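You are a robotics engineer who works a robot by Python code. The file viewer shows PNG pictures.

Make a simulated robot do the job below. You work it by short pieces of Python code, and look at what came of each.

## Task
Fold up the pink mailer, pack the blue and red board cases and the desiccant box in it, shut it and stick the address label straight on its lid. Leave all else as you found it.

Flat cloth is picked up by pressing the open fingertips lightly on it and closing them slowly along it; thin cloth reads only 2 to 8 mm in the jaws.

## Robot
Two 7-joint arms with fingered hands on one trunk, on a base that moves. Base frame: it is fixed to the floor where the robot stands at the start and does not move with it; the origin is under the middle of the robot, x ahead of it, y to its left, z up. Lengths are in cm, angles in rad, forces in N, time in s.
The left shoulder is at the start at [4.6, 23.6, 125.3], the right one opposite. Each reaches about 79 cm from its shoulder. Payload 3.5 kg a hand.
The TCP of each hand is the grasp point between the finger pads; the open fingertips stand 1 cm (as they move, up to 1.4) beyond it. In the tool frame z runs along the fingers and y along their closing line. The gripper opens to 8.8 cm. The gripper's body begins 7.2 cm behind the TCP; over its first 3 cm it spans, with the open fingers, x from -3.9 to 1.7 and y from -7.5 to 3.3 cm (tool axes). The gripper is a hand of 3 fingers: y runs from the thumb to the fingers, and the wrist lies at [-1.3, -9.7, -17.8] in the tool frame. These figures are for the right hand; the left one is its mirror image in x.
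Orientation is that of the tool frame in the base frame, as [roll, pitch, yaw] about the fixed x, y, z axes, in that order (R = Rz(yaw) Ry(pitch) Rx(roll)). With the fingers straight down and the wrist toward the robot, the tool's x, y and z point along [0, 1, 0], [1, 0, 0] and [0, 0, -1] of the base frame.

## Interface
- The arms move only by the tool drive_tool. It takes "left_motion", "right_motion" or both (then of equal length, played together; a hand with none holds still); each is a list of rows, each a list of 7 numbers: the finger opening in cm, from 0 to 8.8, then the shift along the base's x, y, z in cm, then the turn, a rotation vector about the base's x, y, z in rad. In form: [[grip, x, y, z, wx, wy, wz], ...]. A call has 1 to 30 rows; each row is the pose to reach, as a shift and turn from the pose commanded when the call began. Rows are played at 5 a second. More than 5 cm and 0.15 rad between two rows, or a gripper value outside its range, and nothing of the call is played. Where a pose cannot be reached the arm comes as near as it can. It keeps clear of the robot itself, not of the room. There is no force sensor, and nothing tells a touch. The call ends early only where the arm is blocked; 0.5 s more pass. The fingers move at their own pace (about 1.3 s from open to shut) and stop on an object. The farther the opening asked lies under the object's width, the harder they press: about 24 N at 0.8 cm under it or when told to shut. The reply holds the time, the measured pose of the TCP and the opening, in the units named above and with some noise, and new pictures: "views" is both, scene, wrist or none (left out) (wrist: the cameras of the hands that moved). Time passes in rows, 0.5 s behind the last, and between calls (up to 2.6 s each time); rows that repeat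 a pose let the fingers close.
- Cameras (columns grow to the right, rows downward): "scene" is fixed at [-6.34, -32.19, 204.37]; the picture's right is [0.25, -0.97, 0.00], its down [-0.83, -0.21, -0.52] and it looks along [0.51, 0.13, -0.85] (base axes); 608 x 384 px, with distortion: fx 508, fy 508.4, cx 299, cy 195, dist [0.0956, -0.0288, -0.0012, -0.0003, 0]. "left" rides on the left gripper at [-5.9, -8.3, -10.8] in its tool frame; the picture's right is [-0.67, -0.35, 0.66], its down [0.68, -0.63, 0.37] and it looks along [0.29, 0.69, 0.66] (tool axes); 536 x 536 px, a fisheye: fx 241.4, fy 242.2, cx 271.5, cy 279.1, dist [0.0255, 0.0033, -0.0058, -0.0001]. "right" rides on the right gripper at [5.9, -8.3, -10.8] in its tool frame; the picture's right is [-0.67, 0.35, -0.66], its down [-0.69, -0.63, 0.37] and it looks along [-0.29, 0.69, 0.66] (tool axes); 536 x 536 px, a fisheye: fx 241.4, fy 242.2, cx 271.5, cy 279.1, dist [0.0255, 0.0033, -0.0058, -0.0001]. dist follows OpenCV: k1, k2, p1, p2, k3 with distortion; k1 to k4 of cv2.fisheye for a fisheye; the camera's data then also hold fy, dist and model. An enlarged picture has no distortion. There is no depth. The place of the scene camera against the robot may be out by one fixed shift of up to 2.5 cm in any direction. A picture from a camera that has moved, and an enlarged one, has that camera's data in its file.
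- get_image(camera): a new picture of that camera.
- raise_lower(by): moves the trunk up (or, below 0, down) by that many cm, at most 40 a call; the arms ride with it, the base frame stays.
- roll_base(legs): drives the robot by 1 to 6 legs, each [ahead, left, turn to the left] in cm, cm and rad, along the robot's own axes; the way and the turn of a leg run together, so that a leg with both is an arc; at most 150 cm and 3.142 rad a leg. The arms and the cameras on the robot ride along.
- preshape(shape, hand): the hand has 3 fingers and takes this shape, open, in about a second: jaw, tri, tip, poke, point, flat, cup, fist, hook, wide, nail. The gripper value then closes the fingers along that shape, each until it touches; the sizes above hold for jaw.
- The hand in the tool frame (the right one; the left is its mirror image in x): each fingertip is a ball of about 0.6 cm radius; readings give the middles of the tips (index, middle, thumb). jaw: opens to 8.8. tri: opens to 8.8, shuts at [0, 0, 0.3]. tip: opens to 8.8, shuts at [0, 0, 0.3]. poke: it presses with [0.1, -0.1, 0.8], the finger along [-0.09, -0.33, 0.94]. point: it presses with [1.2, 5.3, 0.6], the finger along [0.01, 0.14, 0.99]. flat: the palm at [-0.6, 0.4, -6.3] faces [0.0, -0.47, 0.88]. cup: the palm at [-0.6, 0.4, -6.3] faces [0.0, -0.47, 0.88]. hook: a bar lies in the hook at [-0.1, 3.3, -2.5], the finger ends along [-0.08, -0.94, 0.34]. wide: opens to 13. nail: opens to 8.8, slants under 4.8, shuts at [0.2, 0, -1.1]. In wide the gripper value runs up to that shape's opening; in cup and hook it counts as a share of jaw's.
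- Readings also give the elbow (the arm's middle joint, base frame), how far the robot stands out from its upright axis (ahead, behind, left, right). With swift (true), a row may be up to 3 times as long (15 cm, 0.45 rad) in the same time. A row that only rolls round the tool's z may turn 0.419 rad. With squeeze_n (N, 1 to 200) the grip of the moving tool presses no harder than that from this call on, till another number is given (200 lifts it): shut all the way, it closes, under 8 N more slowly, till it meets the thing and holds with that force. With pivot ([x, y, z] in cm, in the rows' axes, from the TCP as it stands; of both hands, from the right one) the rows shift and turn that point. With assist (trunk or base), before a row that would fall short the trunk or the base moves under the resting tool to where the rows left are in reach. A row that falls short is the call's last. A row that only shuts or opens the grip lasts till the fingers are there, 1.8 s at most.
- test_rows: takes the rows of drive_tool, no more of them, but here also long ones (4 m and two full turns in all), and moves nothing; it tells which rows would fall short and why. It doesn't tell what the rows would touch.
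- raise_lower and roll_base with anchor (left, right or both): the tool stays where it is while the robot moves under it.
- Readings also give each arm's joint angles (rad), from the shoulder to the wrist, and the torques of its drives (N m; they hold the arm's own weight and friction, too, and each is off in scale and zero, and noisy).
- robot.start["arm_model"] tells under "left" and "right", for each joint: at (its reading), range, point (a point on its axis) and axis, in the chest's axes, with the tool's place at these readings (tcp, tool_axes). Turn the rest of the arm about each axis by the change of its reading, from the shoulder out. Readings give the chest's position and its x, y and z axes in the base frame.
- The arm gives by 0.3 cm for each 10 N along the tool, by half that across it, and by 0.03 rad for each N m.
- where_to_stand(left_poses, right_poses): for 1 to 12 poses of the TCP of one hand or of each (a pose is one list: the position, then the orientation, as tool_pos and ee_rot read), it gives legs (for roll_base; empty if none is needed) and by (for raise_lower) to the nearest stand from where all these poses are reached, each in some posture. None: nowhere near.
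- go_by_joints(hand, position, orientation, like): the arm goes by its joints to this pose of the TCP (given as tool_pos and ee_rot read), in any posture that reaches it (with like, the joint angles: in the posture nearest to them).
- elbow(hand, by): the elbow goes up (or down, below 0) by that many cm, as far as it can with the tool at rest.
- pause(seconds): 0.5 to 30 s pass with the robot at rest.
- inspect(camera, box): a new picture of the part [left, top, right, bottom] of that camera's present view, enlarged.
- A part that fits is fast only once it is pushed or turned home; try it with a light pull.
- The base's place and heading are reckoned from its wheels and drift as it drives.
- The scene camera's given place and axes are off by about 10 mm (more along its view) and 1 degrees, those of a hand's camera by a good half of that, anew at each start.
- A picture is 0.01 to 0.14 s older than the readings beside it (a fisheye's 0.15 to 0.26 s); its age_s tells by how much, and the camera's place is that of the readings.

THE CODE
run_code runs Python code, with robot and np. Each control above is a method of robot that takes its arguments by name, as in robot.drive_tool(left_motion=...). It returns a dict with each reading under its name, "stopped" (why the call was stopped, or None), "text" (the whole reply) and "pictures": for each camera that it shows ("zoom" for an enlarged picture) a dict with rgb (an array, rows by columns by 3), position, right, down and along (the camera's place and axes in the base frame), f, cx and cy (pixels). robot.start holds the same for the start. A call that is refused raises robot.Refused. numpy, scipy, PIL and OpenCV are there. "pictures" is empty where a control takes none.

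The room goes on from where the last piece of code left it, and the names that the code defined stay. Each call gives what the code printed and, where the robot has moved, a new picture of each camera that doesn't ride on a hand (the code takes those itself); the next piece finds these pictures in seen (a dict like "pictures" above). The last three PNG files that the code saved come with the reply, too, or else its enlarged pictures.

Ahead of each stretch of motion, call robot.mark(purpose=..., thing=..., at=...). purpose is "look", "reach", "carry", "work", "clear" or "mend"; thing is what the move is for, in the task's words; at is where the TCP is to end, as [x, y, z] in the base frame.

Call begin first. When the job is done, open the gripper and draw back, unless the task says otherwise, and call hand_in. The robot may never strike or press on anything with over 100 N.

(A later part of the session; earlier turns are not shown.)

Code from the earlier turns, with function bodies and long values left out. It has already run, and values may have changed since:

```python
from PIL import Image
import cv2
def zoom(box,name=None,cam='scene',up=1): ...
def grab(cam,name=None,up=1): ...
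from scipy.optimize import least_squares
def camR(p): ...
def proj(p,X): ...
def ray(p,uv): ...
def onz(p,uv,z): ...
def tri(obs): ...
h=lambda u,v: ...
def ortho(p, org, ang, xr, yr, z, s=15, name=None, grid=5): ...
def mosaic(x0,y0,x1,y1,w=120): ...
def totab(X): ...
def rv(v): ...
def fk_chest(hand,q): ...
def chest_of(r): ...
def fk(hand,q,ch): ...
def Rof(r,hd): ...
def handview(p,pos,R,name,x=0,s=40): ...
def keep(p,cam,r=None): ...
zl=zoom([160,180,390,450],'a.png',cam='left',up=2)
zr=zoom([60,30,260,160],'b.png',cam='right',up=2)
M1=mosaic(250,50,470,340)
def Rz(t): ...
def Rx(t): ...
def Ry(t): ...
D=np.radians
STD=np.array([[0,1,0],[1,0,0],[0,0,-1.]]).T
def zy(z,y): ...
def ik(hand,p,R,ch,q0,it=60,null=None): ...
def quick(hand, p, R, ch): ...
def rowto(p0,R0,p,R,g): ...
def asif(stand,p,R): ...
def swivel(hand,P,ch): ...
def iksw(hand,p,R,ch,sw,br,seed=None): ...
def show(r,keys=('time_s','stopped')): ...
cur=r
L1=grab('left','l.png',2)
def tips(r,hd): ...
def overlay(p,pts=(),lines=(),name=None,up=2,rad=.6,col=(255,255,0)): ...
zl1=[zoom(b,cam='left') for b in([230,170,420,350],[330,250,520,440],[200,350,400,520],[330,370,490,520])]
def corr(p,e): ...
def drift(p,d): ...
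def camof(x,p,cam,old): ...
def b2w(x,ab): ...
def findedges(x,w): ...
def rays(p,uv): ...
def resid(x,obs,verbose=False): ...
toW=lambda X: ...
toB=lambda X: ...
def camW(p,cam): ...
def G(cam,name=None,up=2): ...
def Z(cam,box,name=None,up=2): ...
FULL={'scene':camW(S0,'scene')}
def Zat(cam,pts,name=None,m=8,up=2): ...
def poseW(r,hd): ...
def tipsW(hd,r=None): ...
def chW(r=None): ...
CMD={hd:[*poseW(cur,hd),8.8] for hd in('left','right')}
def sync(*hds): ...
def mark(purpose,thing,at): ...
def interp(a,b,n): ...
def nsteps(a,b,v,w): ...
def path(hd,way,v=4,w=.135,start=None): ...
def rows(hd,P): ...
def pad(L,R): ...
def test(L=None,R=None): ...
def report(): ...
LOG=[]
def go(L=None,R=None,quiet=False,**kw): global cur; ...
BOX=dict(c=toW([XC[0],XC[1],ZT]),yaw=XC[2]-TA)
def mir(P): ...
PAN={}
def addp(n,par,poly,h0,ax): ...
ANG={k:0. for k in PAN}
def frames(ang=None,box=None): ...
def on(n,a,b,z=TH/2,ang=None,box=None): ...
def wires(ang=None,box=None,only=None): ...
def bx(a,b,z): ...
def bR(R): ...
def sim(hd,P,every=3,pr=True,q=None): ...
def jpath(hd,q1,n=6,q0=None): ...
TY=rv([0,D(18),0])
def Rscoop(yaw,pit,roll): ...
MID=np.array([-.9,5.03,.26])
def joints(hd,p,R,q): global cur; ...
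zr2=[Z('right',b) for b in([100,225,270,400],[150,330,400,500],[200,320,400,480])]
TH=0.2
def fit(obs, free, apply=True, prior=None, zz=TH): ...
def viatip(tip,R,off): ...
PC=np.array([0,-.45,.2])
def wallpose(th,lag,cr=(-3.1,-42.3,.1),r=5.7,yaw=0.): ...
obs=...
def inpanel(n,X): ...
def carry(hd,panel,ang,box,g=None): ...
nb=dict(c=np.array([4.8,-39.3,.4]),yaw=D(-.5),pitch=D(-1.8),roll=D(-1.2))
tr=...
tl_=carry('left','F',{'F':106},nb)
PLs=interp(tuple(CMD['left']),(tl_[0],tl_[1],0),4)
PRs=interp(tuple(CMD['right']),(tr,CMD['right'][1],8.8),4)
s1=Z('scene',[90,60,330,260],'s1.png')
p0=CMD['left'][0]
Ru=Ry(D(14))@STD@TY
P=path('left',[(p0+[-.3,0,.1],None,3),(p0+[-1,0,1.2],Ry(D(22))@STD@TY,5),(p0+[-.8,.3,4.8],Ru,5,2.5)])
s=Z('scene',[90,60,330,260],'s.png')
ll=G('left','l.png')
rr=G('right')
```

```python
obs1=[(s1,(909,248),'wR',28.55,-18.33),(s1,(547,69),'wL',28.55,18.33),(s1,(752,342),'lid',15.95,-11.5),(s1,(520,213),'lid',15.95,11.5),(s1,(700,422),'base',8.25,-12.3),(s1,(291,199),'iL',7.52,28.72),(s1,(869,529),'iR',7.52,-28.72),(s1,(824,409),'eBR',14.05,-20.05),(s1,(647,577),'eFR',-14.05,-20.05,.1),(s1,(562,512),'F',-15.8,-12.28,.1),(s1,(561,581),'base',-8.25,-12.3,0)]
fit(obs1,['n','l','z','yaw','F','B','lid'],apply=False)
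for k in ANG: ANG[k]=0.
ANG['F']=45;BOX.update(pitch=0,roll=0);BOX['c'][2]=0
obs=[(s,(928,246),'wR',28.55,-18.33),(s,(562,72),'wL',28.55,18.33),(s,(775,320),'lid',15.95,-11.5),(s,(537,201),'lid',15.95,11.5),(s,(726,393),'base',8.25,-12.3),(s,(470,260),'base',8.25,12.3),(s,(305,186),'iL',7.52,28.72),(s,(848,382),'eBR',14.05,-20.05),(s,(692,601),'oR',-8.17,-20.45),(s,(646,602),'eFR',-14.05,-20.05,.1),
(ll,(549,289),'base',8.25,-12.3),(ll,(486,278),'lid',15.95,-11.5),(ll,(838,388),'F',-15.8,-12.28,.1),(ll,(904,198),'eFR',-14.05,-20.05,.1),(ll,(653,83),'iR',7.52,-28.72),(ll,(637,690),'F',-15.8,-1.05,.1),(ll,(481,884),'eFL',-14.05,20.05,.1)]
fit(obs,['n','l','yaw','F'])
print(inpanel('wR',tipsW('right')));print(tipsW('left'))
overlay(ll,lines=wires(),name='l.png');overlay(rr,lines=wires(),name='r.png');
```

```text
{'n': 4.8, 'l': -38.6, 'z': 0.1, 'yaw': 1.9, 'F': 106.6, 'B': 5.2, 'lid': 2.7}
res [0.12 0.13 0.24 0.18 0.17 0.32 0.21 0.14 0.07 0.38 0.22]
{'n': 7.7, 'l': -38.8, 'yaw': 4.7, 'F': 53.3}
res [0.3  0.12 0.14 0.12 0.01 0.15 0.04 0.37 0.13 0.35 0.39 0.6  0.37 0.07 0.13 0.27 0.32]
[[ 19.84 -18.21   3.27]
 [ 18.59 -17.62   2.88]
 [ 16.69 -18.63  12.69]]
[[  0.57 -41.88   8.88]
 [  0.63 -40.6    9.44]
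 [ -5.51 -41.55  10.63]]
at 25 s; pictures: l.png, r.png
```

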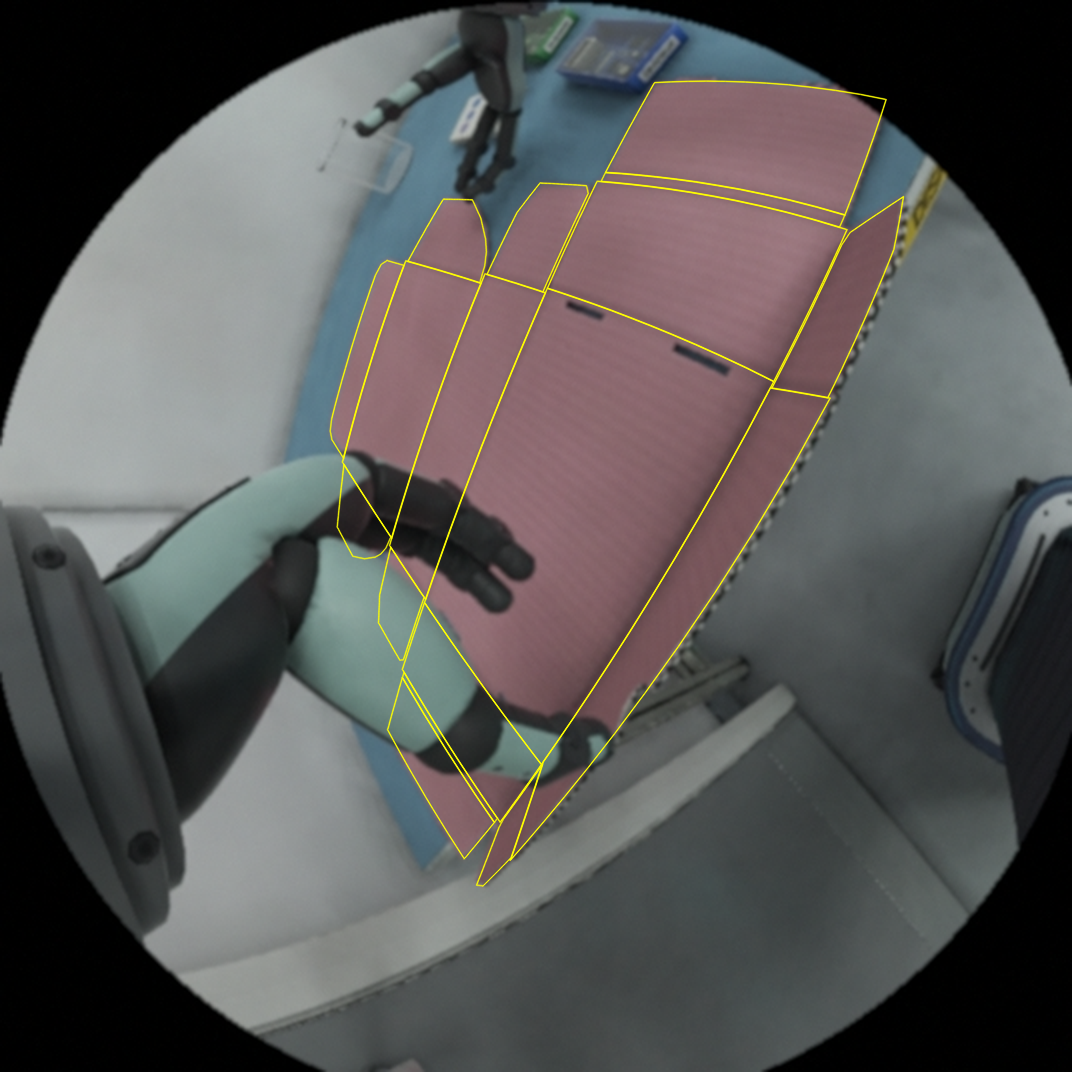

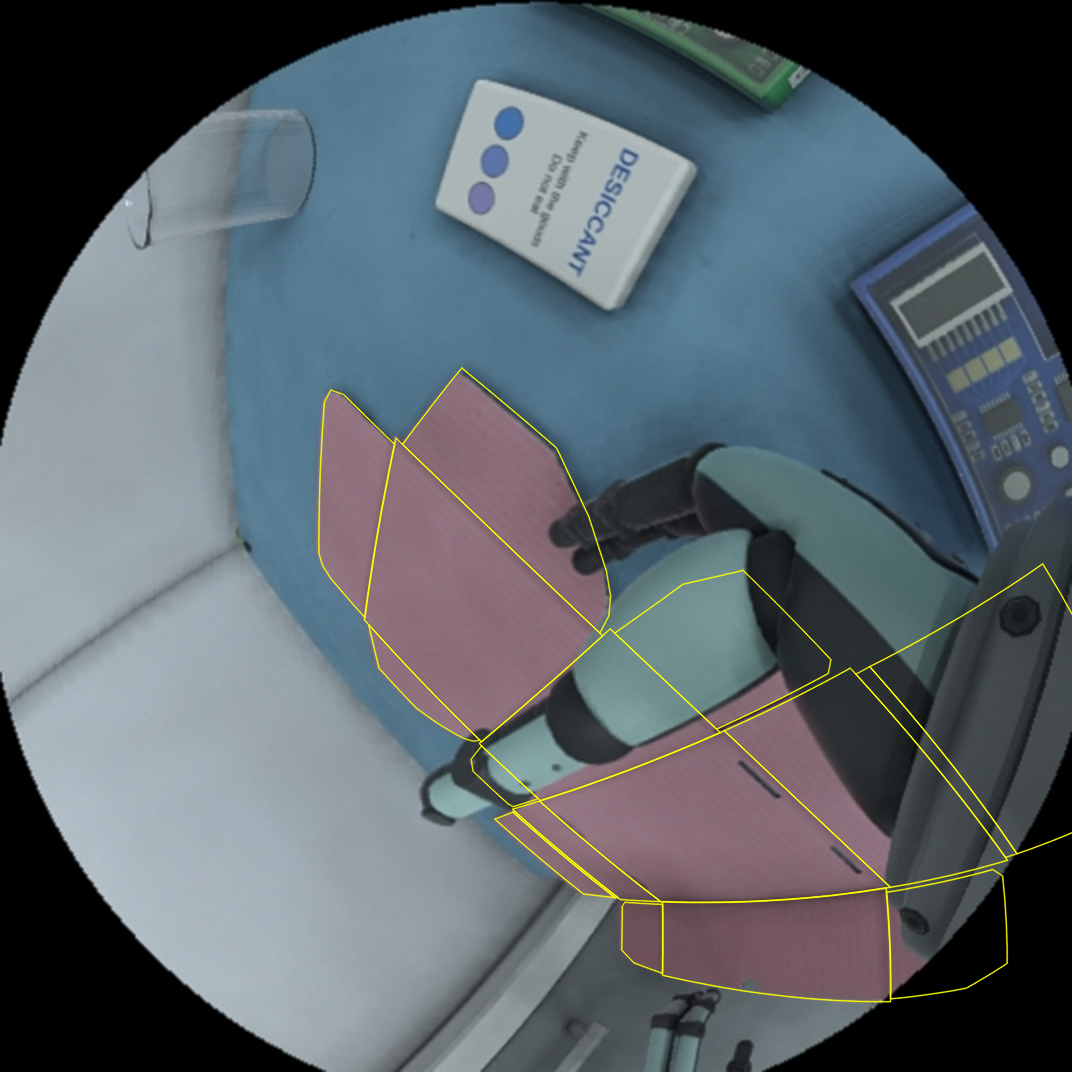

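```python
for uv in[(783,685),(794,697)]: print('frame L',onz(ll,h(*uv),-80))
zrW=camW(zr,'right')
for uv in[(357,835),(409,838),(343,826)]: print('frame R',onz(zrW,h(*uv),-80))
for uv in[(287,524),(304,510),(272,517)]: print('frame S',onz(FULL['scene'],h(*uv),-80))
Mw=[camW(p,'scene') for p in M1]
ortho(Mw,(0,0),0,(0,46),(-86,-54),2.0,22,'o.png',2)
r2=[camW(p['raw'],'right') for p in zr2]
lw=camW(zl1[0],'left');overlay(camW(zl,'left'),name='a.png');overlay(camW(L1,'left'),name='b.png');
```

```text
frame L [ -4.49  -8.82 -80.  ]
frame L [ -8.03  -8.79 -80.  ]
frame R [ -8.66  -8.59 -80.  ]
frame R [ -3.59  -8.87 -80.  ]
frame R [ -9.49  -7.04 -80.  ]
frame S [ -8.18  -7.74 -80.  ]
frame S [ -3.73  -8.34 -80.  ]
frame S [ -8.84  -3.99 -80.  ]
at 25 s; pictures: o.png, a.png, b.png
```

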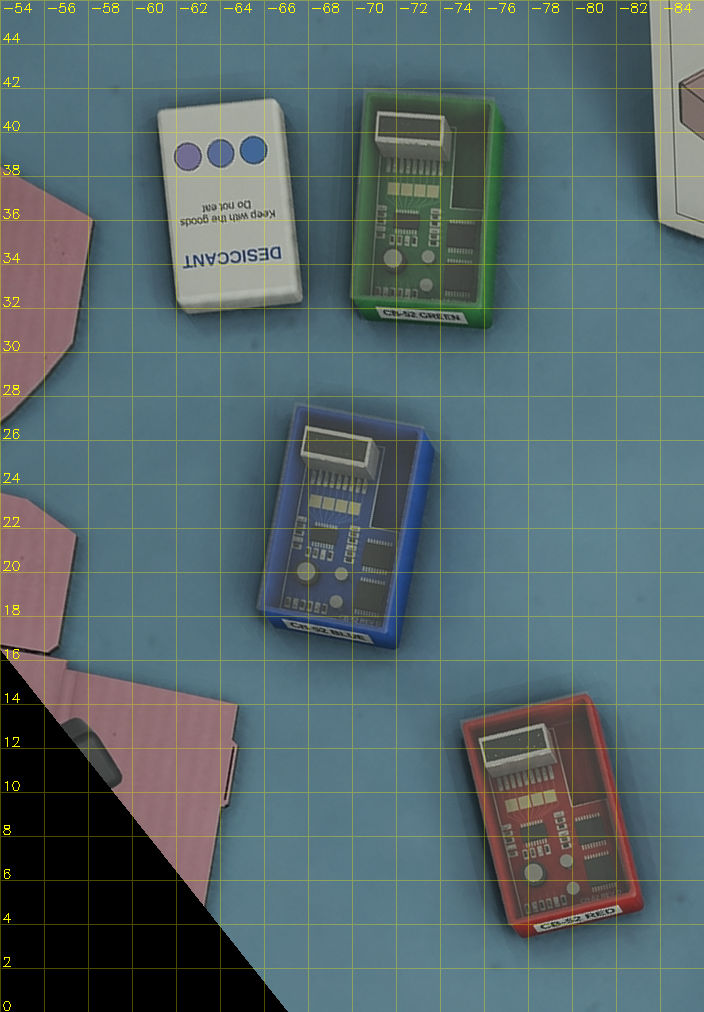

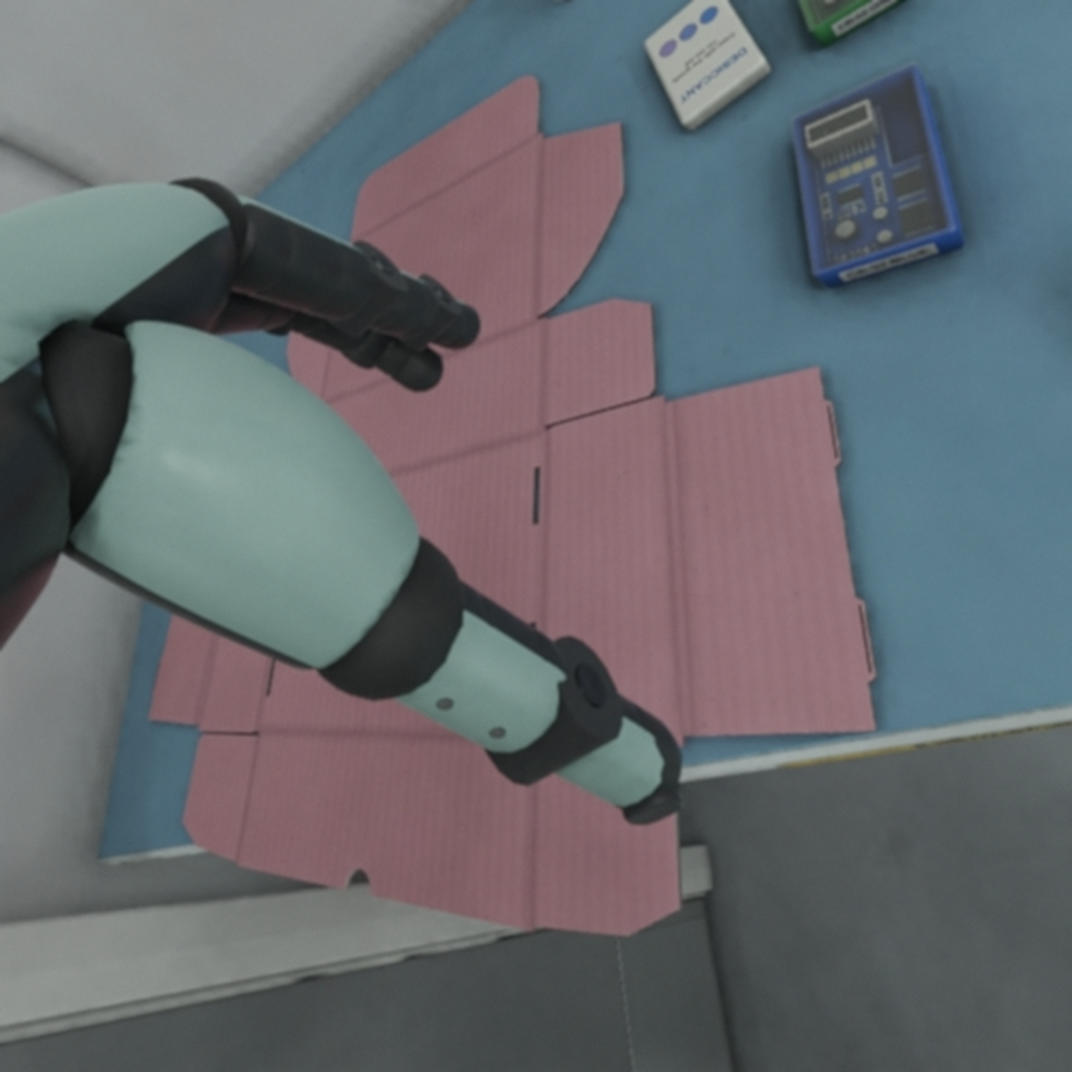

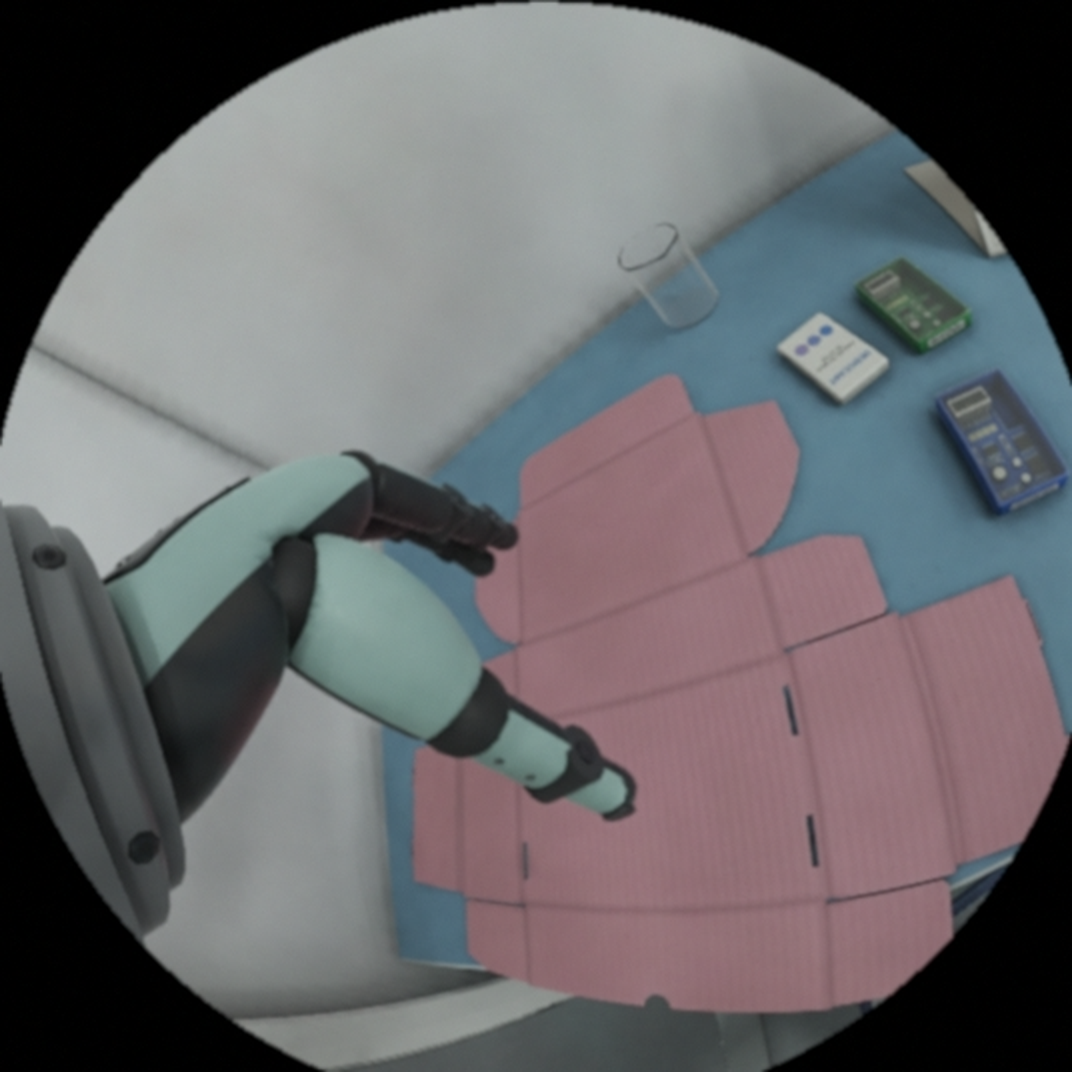

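```python
def chain(pts,rads,step=.7):
    out=[]
    for i in range(len(pts)-1):
        a,b=np.array(pts[i],float),np.array(pts[i+1],float);n=max(1,int(np.ceil(np.linalg.norm(b-a)/step)))
        for t in np.arange(n)/n: out.append([*(a+(b-a)*t),rads[i]+(rads[i+1]-rads[i])*t])
    out.append([*pts[-1],rads[-1]]);return out
def handS(hd,g):
    u=g/8.8;lp=lambda a,b:np.array(a)+(np.array(b)-np.array(a))*u;S=[];N=[]
    def add(nm,c): S.extend(c);N.extend([nm]*len(c))
    add('index',chain([(1.1,2.9,-6.5),lp((.85,2.5,-2.9),(.85,4.1,-3.1)),lp((.65,1.6,-1.1),(.65,4.75,-1.3)),(.5,.6+4.3*u,.28)],[.9,.75,.68,.6]))
    add('middle',chain([(-1.3,2.9,-6.7),lp((-1.1,2.6,-2.9),(-1.1,4.2,-3.1)),lp((-1,1.7,-1.1),(-1,4.85,-1.3)),(-.9,.6+4.4*u,.28)],[.9,.75,.68,.6]))
    add('thumb',chain([lp((.1,-2.7,-4.2),(.1,-3.3,-4.4)),lp((0,-2.0,-1.6),(0,-4.4,-1.8)),(0,-.7-4.3*u,.2)],[1.15,.8,.62]))
    add('thenar',[[.2,-2.3,-6.2,1.8]])
    add('palm',chain([(.6,2.2,-7.4),(-.2,-4.3,-11)],[1.2,1.7],1.2)+chain([(-1.1,2.2,-7.4),(-1.9,-4.3,-11)],[1.2,1.7],1.2))
    f=np.array([0,.6,.8]);e2=np.array([0,.8,-.6]);c0=np.array([-1.3,-6.2,-13.15])
    add('flange',[[*(c0+2.6*(np.cos(t)*np.array([1,0,0])+np.sin(t)*e2)),1.5] for t in np.arange(10)*.628])
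    add('wrist',[[-1.3,-8.6,-16.3,4.4],[-1.3,-10,-18.2,4.8]])
    add('cam',[[6.1,-8.8,-11.3,1.7],[4.2,-8.2,-12.8,.9]])
    S=np.array(S,float)
    if hd=='left': S[:,0]*=-1
    return S,np.array(N)
def handW(hd,pose):
    S,N=handS(hd,pose[2]);return np.c_[S[:,:3]@pose[1].T+pose[0],S[:,3]],N
def pdist(X,poly):
    # X in panel coordinates; distance to the plate's middle plane polygon
    A=poly;B=np.roll(poly,-1,0);E=B-A;Q=X[:,None,:2]-A
    t=np.clip((Q*E).sum(-1)/(E*E).sum(-1),0,1);d=np.linalg.norm(Q-t[...,None]*E,axis=-1).min(1)
    cr=E[:,0]*Q[...,1]-E[:,1]*Q[...,0];ins=(cr>=0).all(1)|(cr<=0).all(1);d[ins]=0
    return np.hypot(d,X[:,2]-TH/2)-TH/2
def gaps(S,T,names=None): return {n:pdist((S[:,:3]-T[n][1])@T[n][0],PAN[n]['poly'])-S[:,3] for n in (names or PAN)}
ITEMS={'blue':(22.4,-69.4,-.17,9.4,5.8,2.2),'red':(9.2,-78.9,.22,9.4,5.8,2.2),'green':(37,-73.2,-.05,9.4,5.8,2.2),'desi':(36.8,-64.3,.1,9,5.3,1.5),'disp':(9,-104,.18,15,13,9)}
def boxd(X,c,yaw,half):
    q=np.abs((X-c)@Rz(yaw))-half;return np.linalg.norm(np.maximum(q,0),axis=1)+np.minimum(q.max(1),0)
def envgaps(S):
    X=S[:,:3];g={'table':boxd(X,np.array([32.5,-67,-3]),0,np.array([32.5,67,3]))-S[:,3],'post':boxd(X,np.array([-53.6,1.3,0]),0,np.array([50,10,100]))-S[:,3]}
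    for n,(a,b,y,L_,W_,H_) in ITEMS.items(): g[n]=boxd(X,np.array([a,b,H_/2]),y,np.array([L_,W_,H_])/2)-S[:,3]
    return g
def near(g,N,lim):
    return ' '.join('%s/%s %.1f'%(n,N[d.argmin()],d.min()) for n,d in g.items() if d.min()<lim)
KL=dict(F=24.5,B=24.5,lid=23,tuck=22,eBL=7.1,eBR=7.1,eFL=7.1,eFR=7.1,wL=15,wR=15,oL=16.3,oR=16.3,mL=15.6,mR=15.6,iL=15.6,iR=15.6)
def area(P): x,y=P.T;cr=x*np.roll(y,-1)-np.roll(x,-1)*y;A=cr.sum()/2;return abs(A),np.array([((x+np.roll(x,-1))*cr).sum()/6/A,((y+np.roll(y,-1))*cr).sum()/6/A,.1])
AR={n:area(p['poly']) for n,p in PAN.items()}
SET=dict(ANG);SB=54.
def qsim(Ps,free,every=2,other=None,sub=3,lim=.6,ang=None,rest=None,box=None,hi=None):
    hd,P,p0=Ps;A=dict(ang or ANG);A0=dict(rest or SET);prev=p0;k=np.array([KL[n]*2. for n in free])
    for i,pose in enumerate(P):
        for ps in interp(prev,pose,sub):
            S,N=handW(hd,ps)
            if other: S2,N2=handW(*other);SS=np.r_[S,S2]
            else: SS=S
            names=[n for n,d in gaps(SS,frames(A,box)).items() if d.min()<3 and n!='base']
            def res(v):
                T=frames({**A,**dict(zip(free,v))},box)
                pen=[np.minimum(d,0)*20 for d in gaps(SS,T,names).values()] if names else []
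                U=sum(AR[n][0]*4.4e-4*(T[n][0]@AR[n][1]+T[n][1])[2] for n in PAN)
                lo=[np.array([max(0,A_-hi[n])*2 for n,A_ in zip(free,v) if n in hi])] if hi else []
                return np.concatenate([np.sqrt(k)*D(v-np.array([A0[n] for n in free])),[np.sqrt(2*(U+5))],np.minimum(v,0)*[1. if n in('B','oL','oR') else 0 for n in free]]+pen+lo)
            v=least_squares(res,[A[n] for n in free],max_nfev=12,x_scale=1.).x
            for n,x in zip(free,v):
                A[n]=x;A0[n]=np.clip(A0[n],x-SB,x+SB)
        prev=pose
        if i%every==every-1 or i==len(P)-1:
            T=frames(A,box);t=near(gaps(S,T),N,lim)+' | '+near(envgaps(S),N,1.2)
            if other:
                dd=np.linalg.norm(S[:,None,:3]-S2[None,:,:3],axis=-1)-S[:,3,None]-S2[None,:,3];a,b=np.unravel_index(dd.argmin(),dd.shape)
                t+=' | hands %s/%s %.1f | other: '%(N[a],N2[b],dd.min())+near(gaps(S2,T),N2,.3)
            print(i,' '.join('%s=%d'%(n,A[n]) for n in free),'|',t)
    return A,A0
def drawhand(p,name,up=2):
    im=overlay(p,lines=[],up=up)
    for hd in('left','right'):
        S,N=handW(hd,(*poseW(cur,hd),cur[hd+'_opening']))
        for s_ in S:
            c=(proj(p,s_[:3])+.5)*up-.5;r_=s_[3]*p['f']*up/((s_[:3]-p['position'])@p['along'])
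            if np.abs(c).max()<3000 and 0<r_<400: cv2.circle(im,(int(c[0]),int(c[1])),int(r_),(255,255,0),1,cv2.LINE_AA)
    Image.fromarray(im).save(name)
drawhand(Z('scene',[130,130,220,210]),'a.png');drawhand(Z('scene',[255,110,345,190]),'b.png')
drawhand(Z('left',[160,0,300,110]),'c.png')
```

```text
at 25 s; pictures: a.png, b.png, c.png
```

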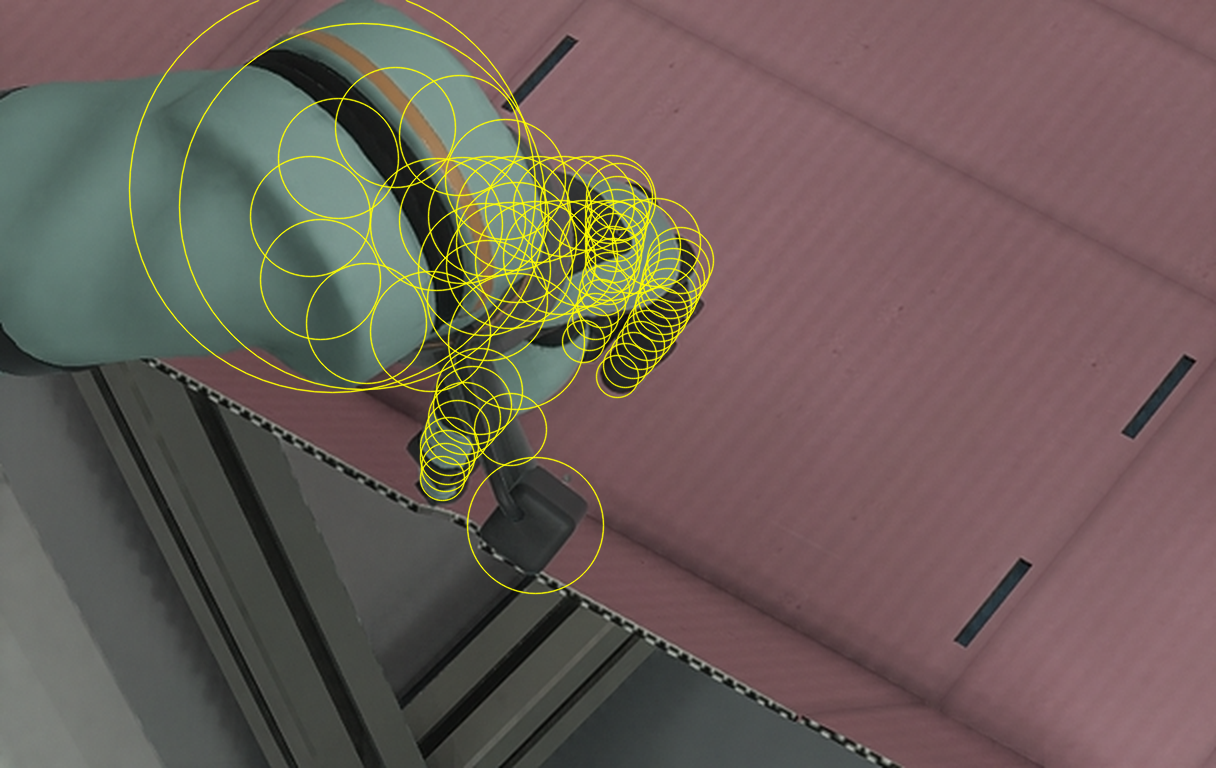

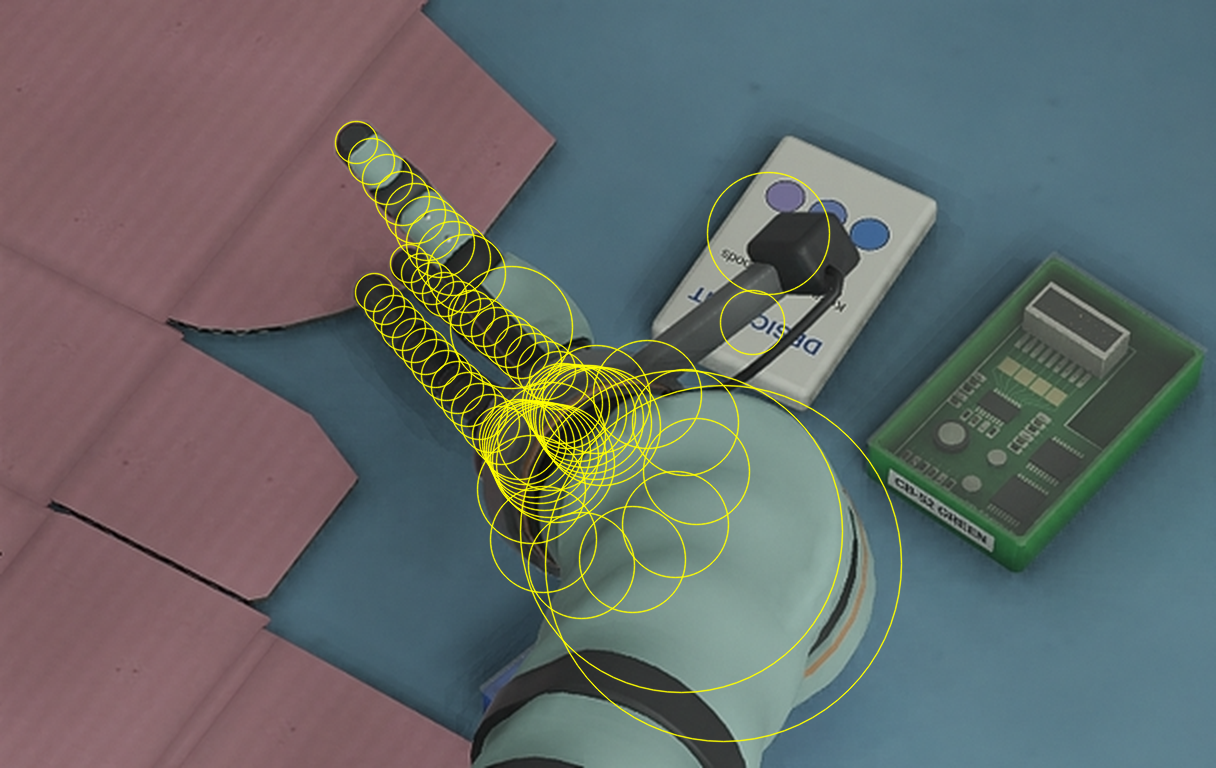

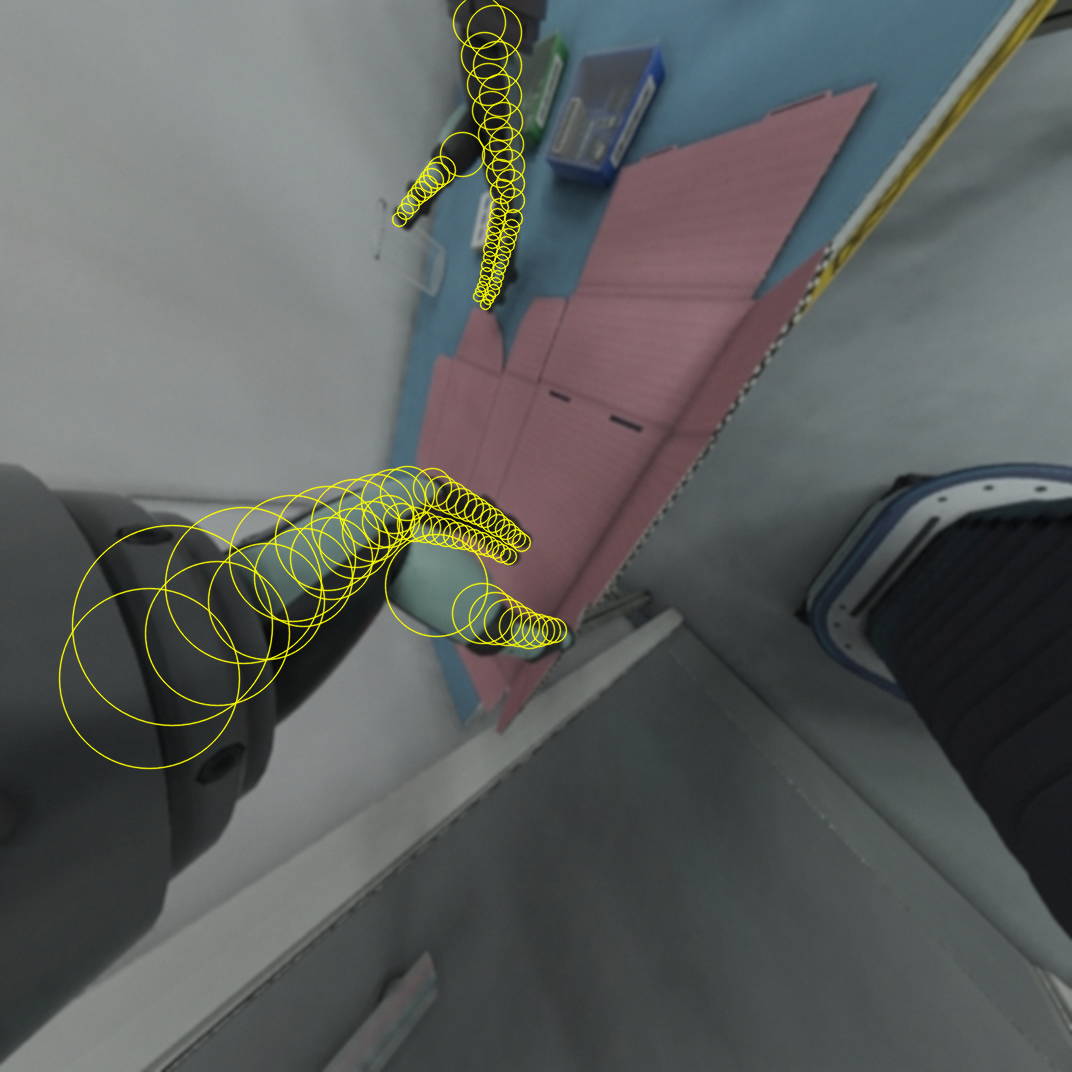

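```python
_h=handS
def handS(hd,g):
    S,N=_h(hd,g);u=g/8.8;m=np.where(N=='thumb')[0];w=np.exp(-((S[m,2]+1.8)/1.6)**2);S[m,1]-=.45*w*(1-u*u);return S,N
def midoff(g): return np.array([-.9,.6+4.4*g/8.8,.28])
def thoff(g): return np.array([0,-.7-4.3*g/8.8,.2])
SET=dict(ANG)
tb=dict(c=np.array([7.7,-39.5,0]),yaw=0.)
def backpose(th,a,b,yaw,pit,roll,g,box):
    R=Rz(box['yaw'])@Rscoop(yaw,pit,roll);return on('B',a,b,-.65,{'B':th},box)-R@midoff(g),R,g
def holdpose(a,b,pit,yaw,box,dz=0):
    R=Rz(box['yaw']+D(yaw))@Ry(D(pit))@STD;return Rz(box['yaw'])@[a,b,TH+.62+dz]+box['c']-R@thoff(0),R,0
KF=np.array([[14,18.0,-11,76,-8,-14,8.8],[45,17.4,-11,84,-2,-45,7],[90,16.6,-11,92,8,-88,5],[120,16,-11,95,20,-108,4.5],[146,15.6,-11,95,32,-122,4.5]])
def kf(KF,th): return [np.interp(th,KF[:,0],KF[:,j]) for j in range(KF.shape[1])]
PB=[backpose(*kf(KF,t),tb) for t in np.arange(14,147,6)]
Lh=holdpose(-3.5,3,-30,0,tb)
import time;t0=time.time()
A,A0=qsim(('right',PB[1:],PB[0]),['B','lid','wR','eBR','F'],other=('left',Lh),box=tb,ang=dict(ANG,B=14),sub=2);print(A0,time.time()-t0)
sim('right',PB,4);
```

```text
1 B=0 lid=-3 wR=-16 eBR=0 F=52 |  |  | hands thumb/index 20.7 | other: base/thumb -0.0
3 B=0 lid=-3 wR=-16 eBR=0 F=52 |  |  | hands thumb/index 18.7 | other: base/thumb -0.0
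5 B=0 lid=-3 wR=-16 eBR=0 F=52 |  |  | hands thumb/index 16.9 | other: base/thumb -0.0
7 B=0 lid=-3 wR=-16 eBR=0 F=52 |  |  | hands thumb/index 15.3 | other: base/thumb -0.0
9 B=0 lid=-3 wR=-16 eBR=0 F=52 |  |  | hands thumb/index 14.0 | other: base/thumb -0.0
11 B=0 lid=-3 wR=-16 eBR=0 F=52 |  |  | hands thumb/index 13.2 | other: base/thumb -0.0
13 B=0 lid=-3 wR=-16 eBR=0 F=52 |  |  | hands thumb/index 12.7 | other: base/thumb -0.0
15 B=0 lid=-3 wR=-16 eBR=0 F=52 |  |  | hands thumb/index 12.5 | other: base/thumb -0.0
17 B=0 lid=-3 wR=-16 eBR=0 F=52 |  |  | hands thumb/index 12.7 | other: base/thumb -0.0
19 B=0 lid=-3 wR=-16 eBR=0 F=52 |  |  | hands index/index 12.4 | other: base/thumb -0.0
21 B=0 lid=-3 wR=-16 eBR=0 F=52 |  |  | hands index/index 11.8 | other: base/thumb -0.0
{'base': 0.0, 'F': np.float64(53.329658336746945), 'B': np.float64(0.0), 'lid': np.float64(0.0), 'tuck': 0.0, 'eBL': 0.0, 'eFL': 0.0, 'wL': 0.0, 'oL': 0.0, 'mL': 0.0, 'iL': 0.0, 'eBR': np.float64(0.0), 'eFR': 0.0, 'wR': np.float64(-16.397343870581366), 'oR': 0.0, 'mR': 0.0, 'iR': 0.0} 1.5560166835784912
  3 [ 0.56  0.28 -0.25  1.06  1.47 -0.76  1.67] err 0.0 0.00 elb [-12. -80.  20.] wr [ 14. -68.  15.]
  7 [ 0.41  0.28 -0.28  1.3   1.3  -0.59  1.37] err 0.0 0.00 elb [-16. -82.  17.] wr [  9. -68.  15.]
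  11 [ 0.31  0.32 -0.36  1.39  1.56 -0.39  0.66] err 0.0 0.00 elb [-18. -84.  17.] wr [  5. -68.  13.]
  15 [ 0.22  0.22 -0.25  1.41  1.83 -0.53 -0.02] err 0.0 0.00 elb [-22. -83.  15.] wr [  3. -69.  11.]
  19 [ 0.17  0.19 -0.2   1.41  1.88 -0.67 -0.37] err 0.0 0.00 elb [-23. -83.  15.] wr [  2. -70.   9.]
  22 [ 0.15  0.19 -0.21  1.41  1.86 -0.74 -0.54] err 0.0 0.00 elb [-24. -83.  14.] wr [  1. -70.   9.]
at 25 s; pictures: none, as the robot has not moved
```

```python
def qsim(Ps,free,every=2,other=None,sub=3,lim=.5,ang=None,rest=None,box=None,hi=None,st=2.):
    hd,P,p0=Ps;A=dict(ang or ANG);A0=dict(rest or SET);prev=p0;k=np.array([KL[n]*2. for n in free]);hi=hi or {}
    for i,pose in enumerate(P):
        for ps in interp(prev,pose,sub):
            S,N=handW(hd,ps)
            if other: S2,N2=handW(*other);SS=np.r_[S,S2]
            else: SS=S
            g=gaps(SS,frames(A,box));names=[n for n,d in g.items() if d.min()<3 and n!='base']
            if names: SS=SS[np.min([g[n] for n in names],0)<4]
            def res(v):
                T=frames({**A,**dict(zip(free,v))},box)
                pen=[np.minimum(d,0)*8 for d in gaps(SS,T,names).values()] if names else []
                U=sum(AR[n][0]*4.4e-4*(T[n][0]@AR[n][1]+T[n][1])[2] for n in PAN)
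                return np.concatenate([np.sqrt(k)*D(v-np.array([A0[n] for n in free])),[np.sqrt(2*(U+5))],[2*max(0,x-hi.get(n,400)) for n,x in zip(free,v)],[min(x,0) if n in('B','oL','oR') else 0 for n,x in zip(free,v)]]+pen)
            for it in range(8):
                v0=np.array([A[n] for n in free],float)
                v=least_squares(res,v0,bounds=(v0-st,v0+st),max_nfev=8).x
                for n,x in zip(free,v): A[n]=x;A0[n]=np.clip(A0[n],x-SB,x+SB)
                if np.abs(v-v0).max()<st*.3: break
        prev=pose
        if i%every==every-1 or i==len(P)-1:
            T=frames(A,box);t=near(gaps(S,T),N,lim)+' | '+near(envgaps(S),N,1.2)
            if other:
                dd=np.linalg.norm(S[:,None,:3]-S2[None,:,:3],axis=-1)-S[:,3,None]-S2[None,:,3];a,b=np.unravel_index(dd.argmin(),dd.shape)
                t+=' | hands %.1f | other: '%dd.min()+near({n:d for n,d in gaps(S2,T).items() if n!='base'},N2,.5)
            print(i,' '.join('%s=%d'%(n,A[n]) for n in free),'|',t)
    print('set',{n:int(A0[n]) for n in free})
    return A,A0
t0=time.time()
A,A0=qsim(('right',PB[1:],PB[0]),['B','lid','wR','eBR','F'],other=('left',Lh),box=tb,ang=dict(ANG,B=22),sub=4);print(time.time()-t0)
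```

```text
1 B=25 lid=4 wR=14 eBR=0 F=52 | lid/middle -0.0 eBR/middle 0.2 wR/index -0.0 |  | hands 20.7 | other: 
3 B=36 lid=6 wR=13 eBR=0 F=52 | lid/middle -0.0 eBR/middle 0.4 wR/index -0.0 |  | hands 18.7 | other: 
5 B=48 lid=8 wR=11 eBR=0 F=52 | lid/middle -0.0 eBR/middle 0.5 wR/middle -0.0 |  | hands 16.9 | other: 
7 B=60 lid=8 wR=9 eBR=0 F=52 | lid/middle -0.0 wR/middle -0.0 |  | hands 15.3 | other: 
9 B=72 lid=7 wR=5 eBR=0 F=52 | B/middle 0.4 lid/middle -0.1 wR/index -0.0 |  | hands 14.0 | other: 
11 B=84 lid=5 wR=1 eBR=0 F=52 | B/middle 0.3 lid/middle -0.1 wR/index -0.0 |  | hands 13.2 | other: 
13 B=96 lid=4 wR=0 eBR=0 F=52 | B/middle 0.1 lid/middle -0.1 wR/middle 0.1 |  | hands 12.7 | other: 
15 B=109 lid=3 wR=0 eBR=0 F=52 | B/middle -0.0 lid/middle -0.1 wR/middle 0.1 |  | hands 12.5 | other: 
17 B=121 lid=2 wR=0 eBR=0 F=52 | B/middle -0.0 lid/middle -0.0 wR/middle 0.1 |  | hands 12.7 | other: 
19 B=133 lid=0 wR=-3 eBR=0 F=52 | B/middle -0.1 lid/middle -0.0 wR/thenar -0.0 |  | hands 12.4 | other: 
21 B=144 lid=-8 wR=-6 eBR=0 F=52 | B/middle -0.1 lid/middle -0.0 wR/thenar -0.0 |  | hands 11.8 | other: lid/middle -0.0
set {'B': 90, 'lid': 0, 'wR': 0, 'eBR': 0, 'F': 53}
17.706918001174927
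at 25 s; pictures: none, as the robot has not moved
```

```python
TY8=rv([0,D(8),0])
Rg=bR(Ry(D(53+6-90))@STD@TY8);pg=on('F',-13.7,-3)-Rg@PC
P=path('left',[(pg-Rg[:,2]*4.0+[0,0,.3],Rg,4.5,3),(pg,Rg,4.0,2),(pg,Rg,0)])
Rs0=Rscoop(76,2,-14)
PR=path('right',[(viatip([23.6,-63,4.0],Rs0,MID),Rs0,8.8,1.6)])
def check(hd,P,lim=.6,every=1,ang=None,box=None):
    T=frames(ang,box)
    for i,ps in enumerate(P):
        if i%every and i!=len(P)-1: continue
        S,N=handW(hd,ps);t=near(gaps(S,T),N,lim)+' '+near(envgaps(S),N,1.0)
        if t.strip(): print('  ',hd,i,t)
check('left',P);check('right',PR)
mark('mend','pink mailer front wall',pg)
if test(L=P,R=PR):
    go(L=P+[P[-1]],R=PR)
    print(cur['left_fingertips'])
ll=G('left','l.png')
```

```text
left 9 F/thumb -0.4 
test 10 ['every row is in reach']
  msg ["left joints allow a turn about the tool's z of: [2.967, -1.222]", "right joints allow a turn about the tool's z of: [0.873, -0.873]"]
t 29.5
  left W [ -3.3  -42.57   4.89] err [-0.13  0.14 -0.04] [0.1 0.2 0.2] open 0.0 elb [-29. -18.  21.] 
     q [0.611, 0.52, -1.461, 1.946, -0.054, -1.791, 2.086] tq [7.9, 0.33, 2.94, 3.61, -0.62, -0.24, 0.03]
  right W [ 23.23 -62.97   9.06] err [-0.02  0.02 -0.04] [ 0.3  0.1 -0.1] open 8.79 elb [-12. -88.  21.] 
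     q [0.497, 0.538, -0.22, 1.194, 1.635, -1.103, 2.129] tq [9.45, 8.75, 3.65, 3.54, 0.29, 0.31, -0.2]
[[-0.56, 0.32, 0.23], [0.68, 0.31, 0.39], [-0.16, -0.57, 0.26]]
at 29 s; pictures: scene, l.png
```

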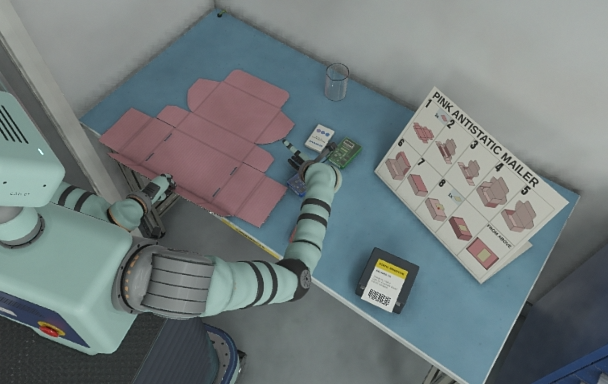

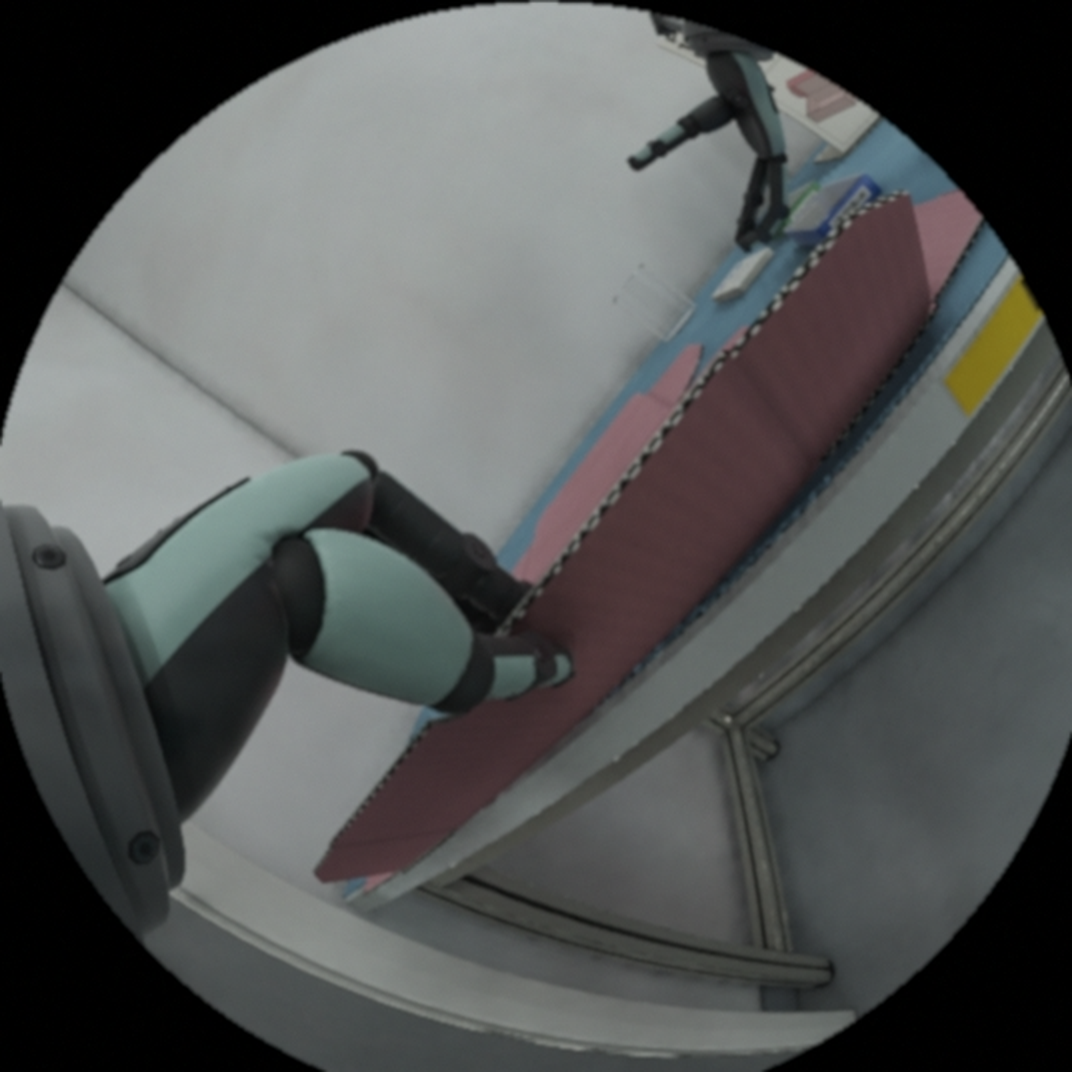

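```python
print(tri([(FULL['scene'],h(95,295)),(rr,h(606,1027))]),tri([(FULL['scene'],h(54,264)),(rr,h(574,1029))]))
z0=Z('scene',[0,40,130,200],'a.png')
print(np.degrees(swivel('left',fk('left',cur['left_joint angles'],chW())[2],chW())))
for r in LOG: print(r['time_s'],np.degrees(swivel('left',fk('left',r['left_joint angles'],chW(r))[2],chW(r))).round(),toW(r['left_elbow']).round(),end=';')
```

```text
(array([-15.44, -12.75,  12.76]), [0.005175434865089688, 0.0051754348650960395]) (array([-15.76,  -6.89,  15.09]), [0.031582628122872526, 0.03158262812285229])
72.46440174585545
5.1 40.0 [-50. -21.  17.];8.4 40.0 [-50. -21.  17.];12.1 46.0 [-43. -23.  15.];14.3 17.0 [-49. -30.  14.];16.6 17.0 [-49. -30.  14.];21.9 57.0 [-23. -25.  22.];23.4 58.0 [-21. -25.  23.];25.0 57.0 [-23. -23.  23.];29.5 72.0 [-29. -18.  21.];
at 29 s; pictures: a.png
```

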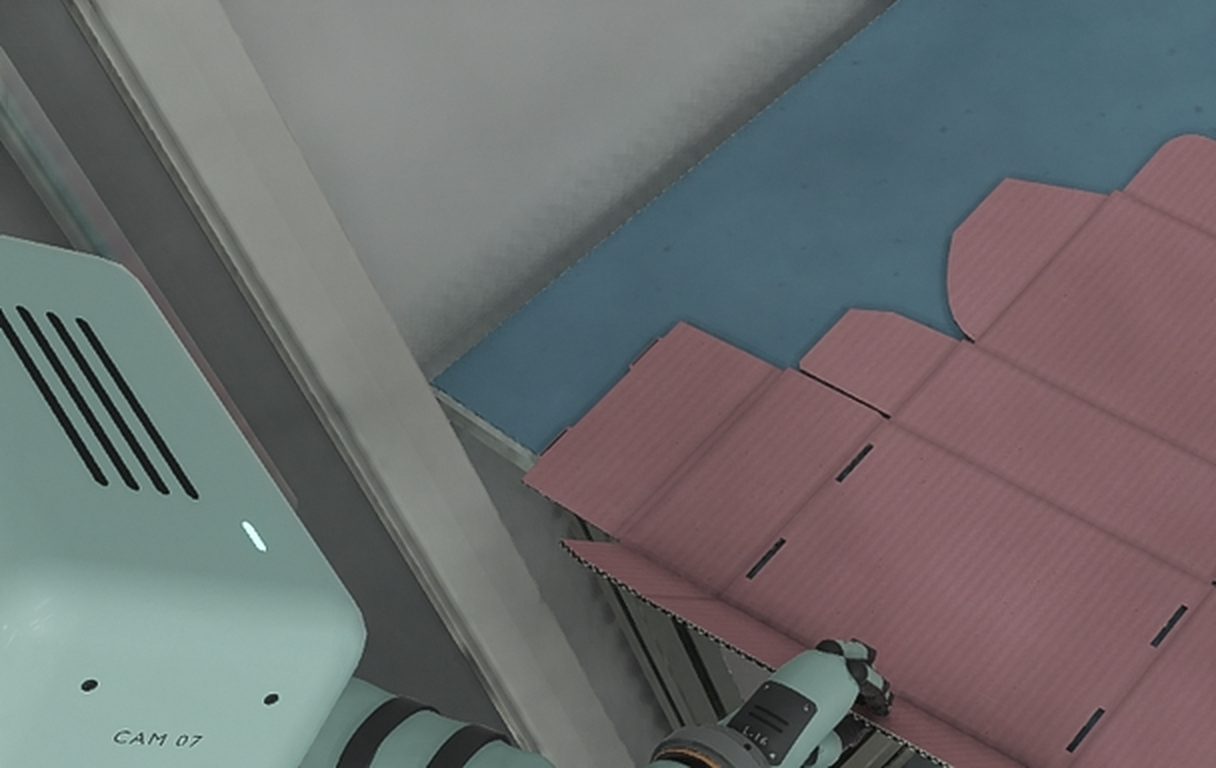

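```python
def elbow(hd,by):
    global cur
    r=robot.elbow(hand=hd,by=by);cur=r;LOG.append(r);print('t',r['time_s'],r['stopped']);report()
Rl=Rz(D(-1.5))@Ry(D(53+6-90+3))@STD@TY8
PLs=path('left',[([-3.0,-42.8,9],Rz(D(2.5))@Ry(D(-30))@STD@TY8,0,2.5),([-2.6,-43,17.5],Rl,0,3)])
mark('mend','pink mailer',PLs[-1][0])
elbow('left',-5.5)
sim('left',PLs,2)
if test(L=PLs): go(L=PLs)
rr=G('right','r.png');s=Z('scene',[90,60,330,260],'s.png')
```

```text
t 30.6 None
  left W [ -3.37 -42.66   4.79] err [-0.19  0.05 -0.14] [0.1 0.3 0. ] open 0.0 elb [-38. -22.  16.] 
     q [0.246, 0.4, -1.094, 1.932, -0.374, -1.433, 1.613] tq [5.51, -0.16, 1.21, 4.55, -0.49, -0.1, 0.12]
  right W [ 23.21 -63.     9.08] err [-0.04 -0.01 -0.02] [ 0.3  0.1 -0.2] open 8.79 elb [-12. -88.  22.] 
     q [0.499, 0.536, -0.218, 1.187, 1.637, -1.101, 2.124] tq [10.06, 7.91, 3.42, 3.53, 0.24, 0.3, -0.2]
  1 [ 0.27  0.41 -1.05  2.05 -0.24 -1.49  1.49] err 0.0 0.00 elb [-37. -22.  16.] wr [-20. -45.  20.]
  3 [ 0.32  0.39 -0.96  2.21 -0.03 -1.62  1.34] err 0.0 0.00 elb [-36. -22.  17.] wr [-20. -44.  26.]
  4 [ 0.34  0.37 -0.91  2.28  0.08 -1.69  1.28] err 0.0 0.00 elb [-35. -23.  17.] wr [-20. -44.  29.]
test 5 ['every row is in reach']
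  msg ["left joints allow a turn about the tool's z of: [6.283, -0.698]"]
t 31.9
  left W [ -2.39 -43.2   17.49] err [ 0.21 -0.2  -0.01] [-0.   0.2 -0.2] open 0.0 elb [-35. -23.  16.] 
     q [0.34, 0.36, -0.897, 2.285, 0.086, -1.705, 1.267] tq [7.76, -0.8, 2.17, 5.12, -0.54, 0.11, 0.03]
  right W [ 23.24 -62.99   9.04] err [-0.01  0.01 -0.06] [ 0.3  0.2 -0.2] open 8.79 elb [-12. -89.  22.] 
     q [0.497, 0.538, -0.22, 1.19, 1.635, -1.103, 2.126] tq [9.3, 9.3, 3.59, 3.77, 0.27, 0.28, -0.18]
at 32 s; pictures: scene, r.png, s.png
```

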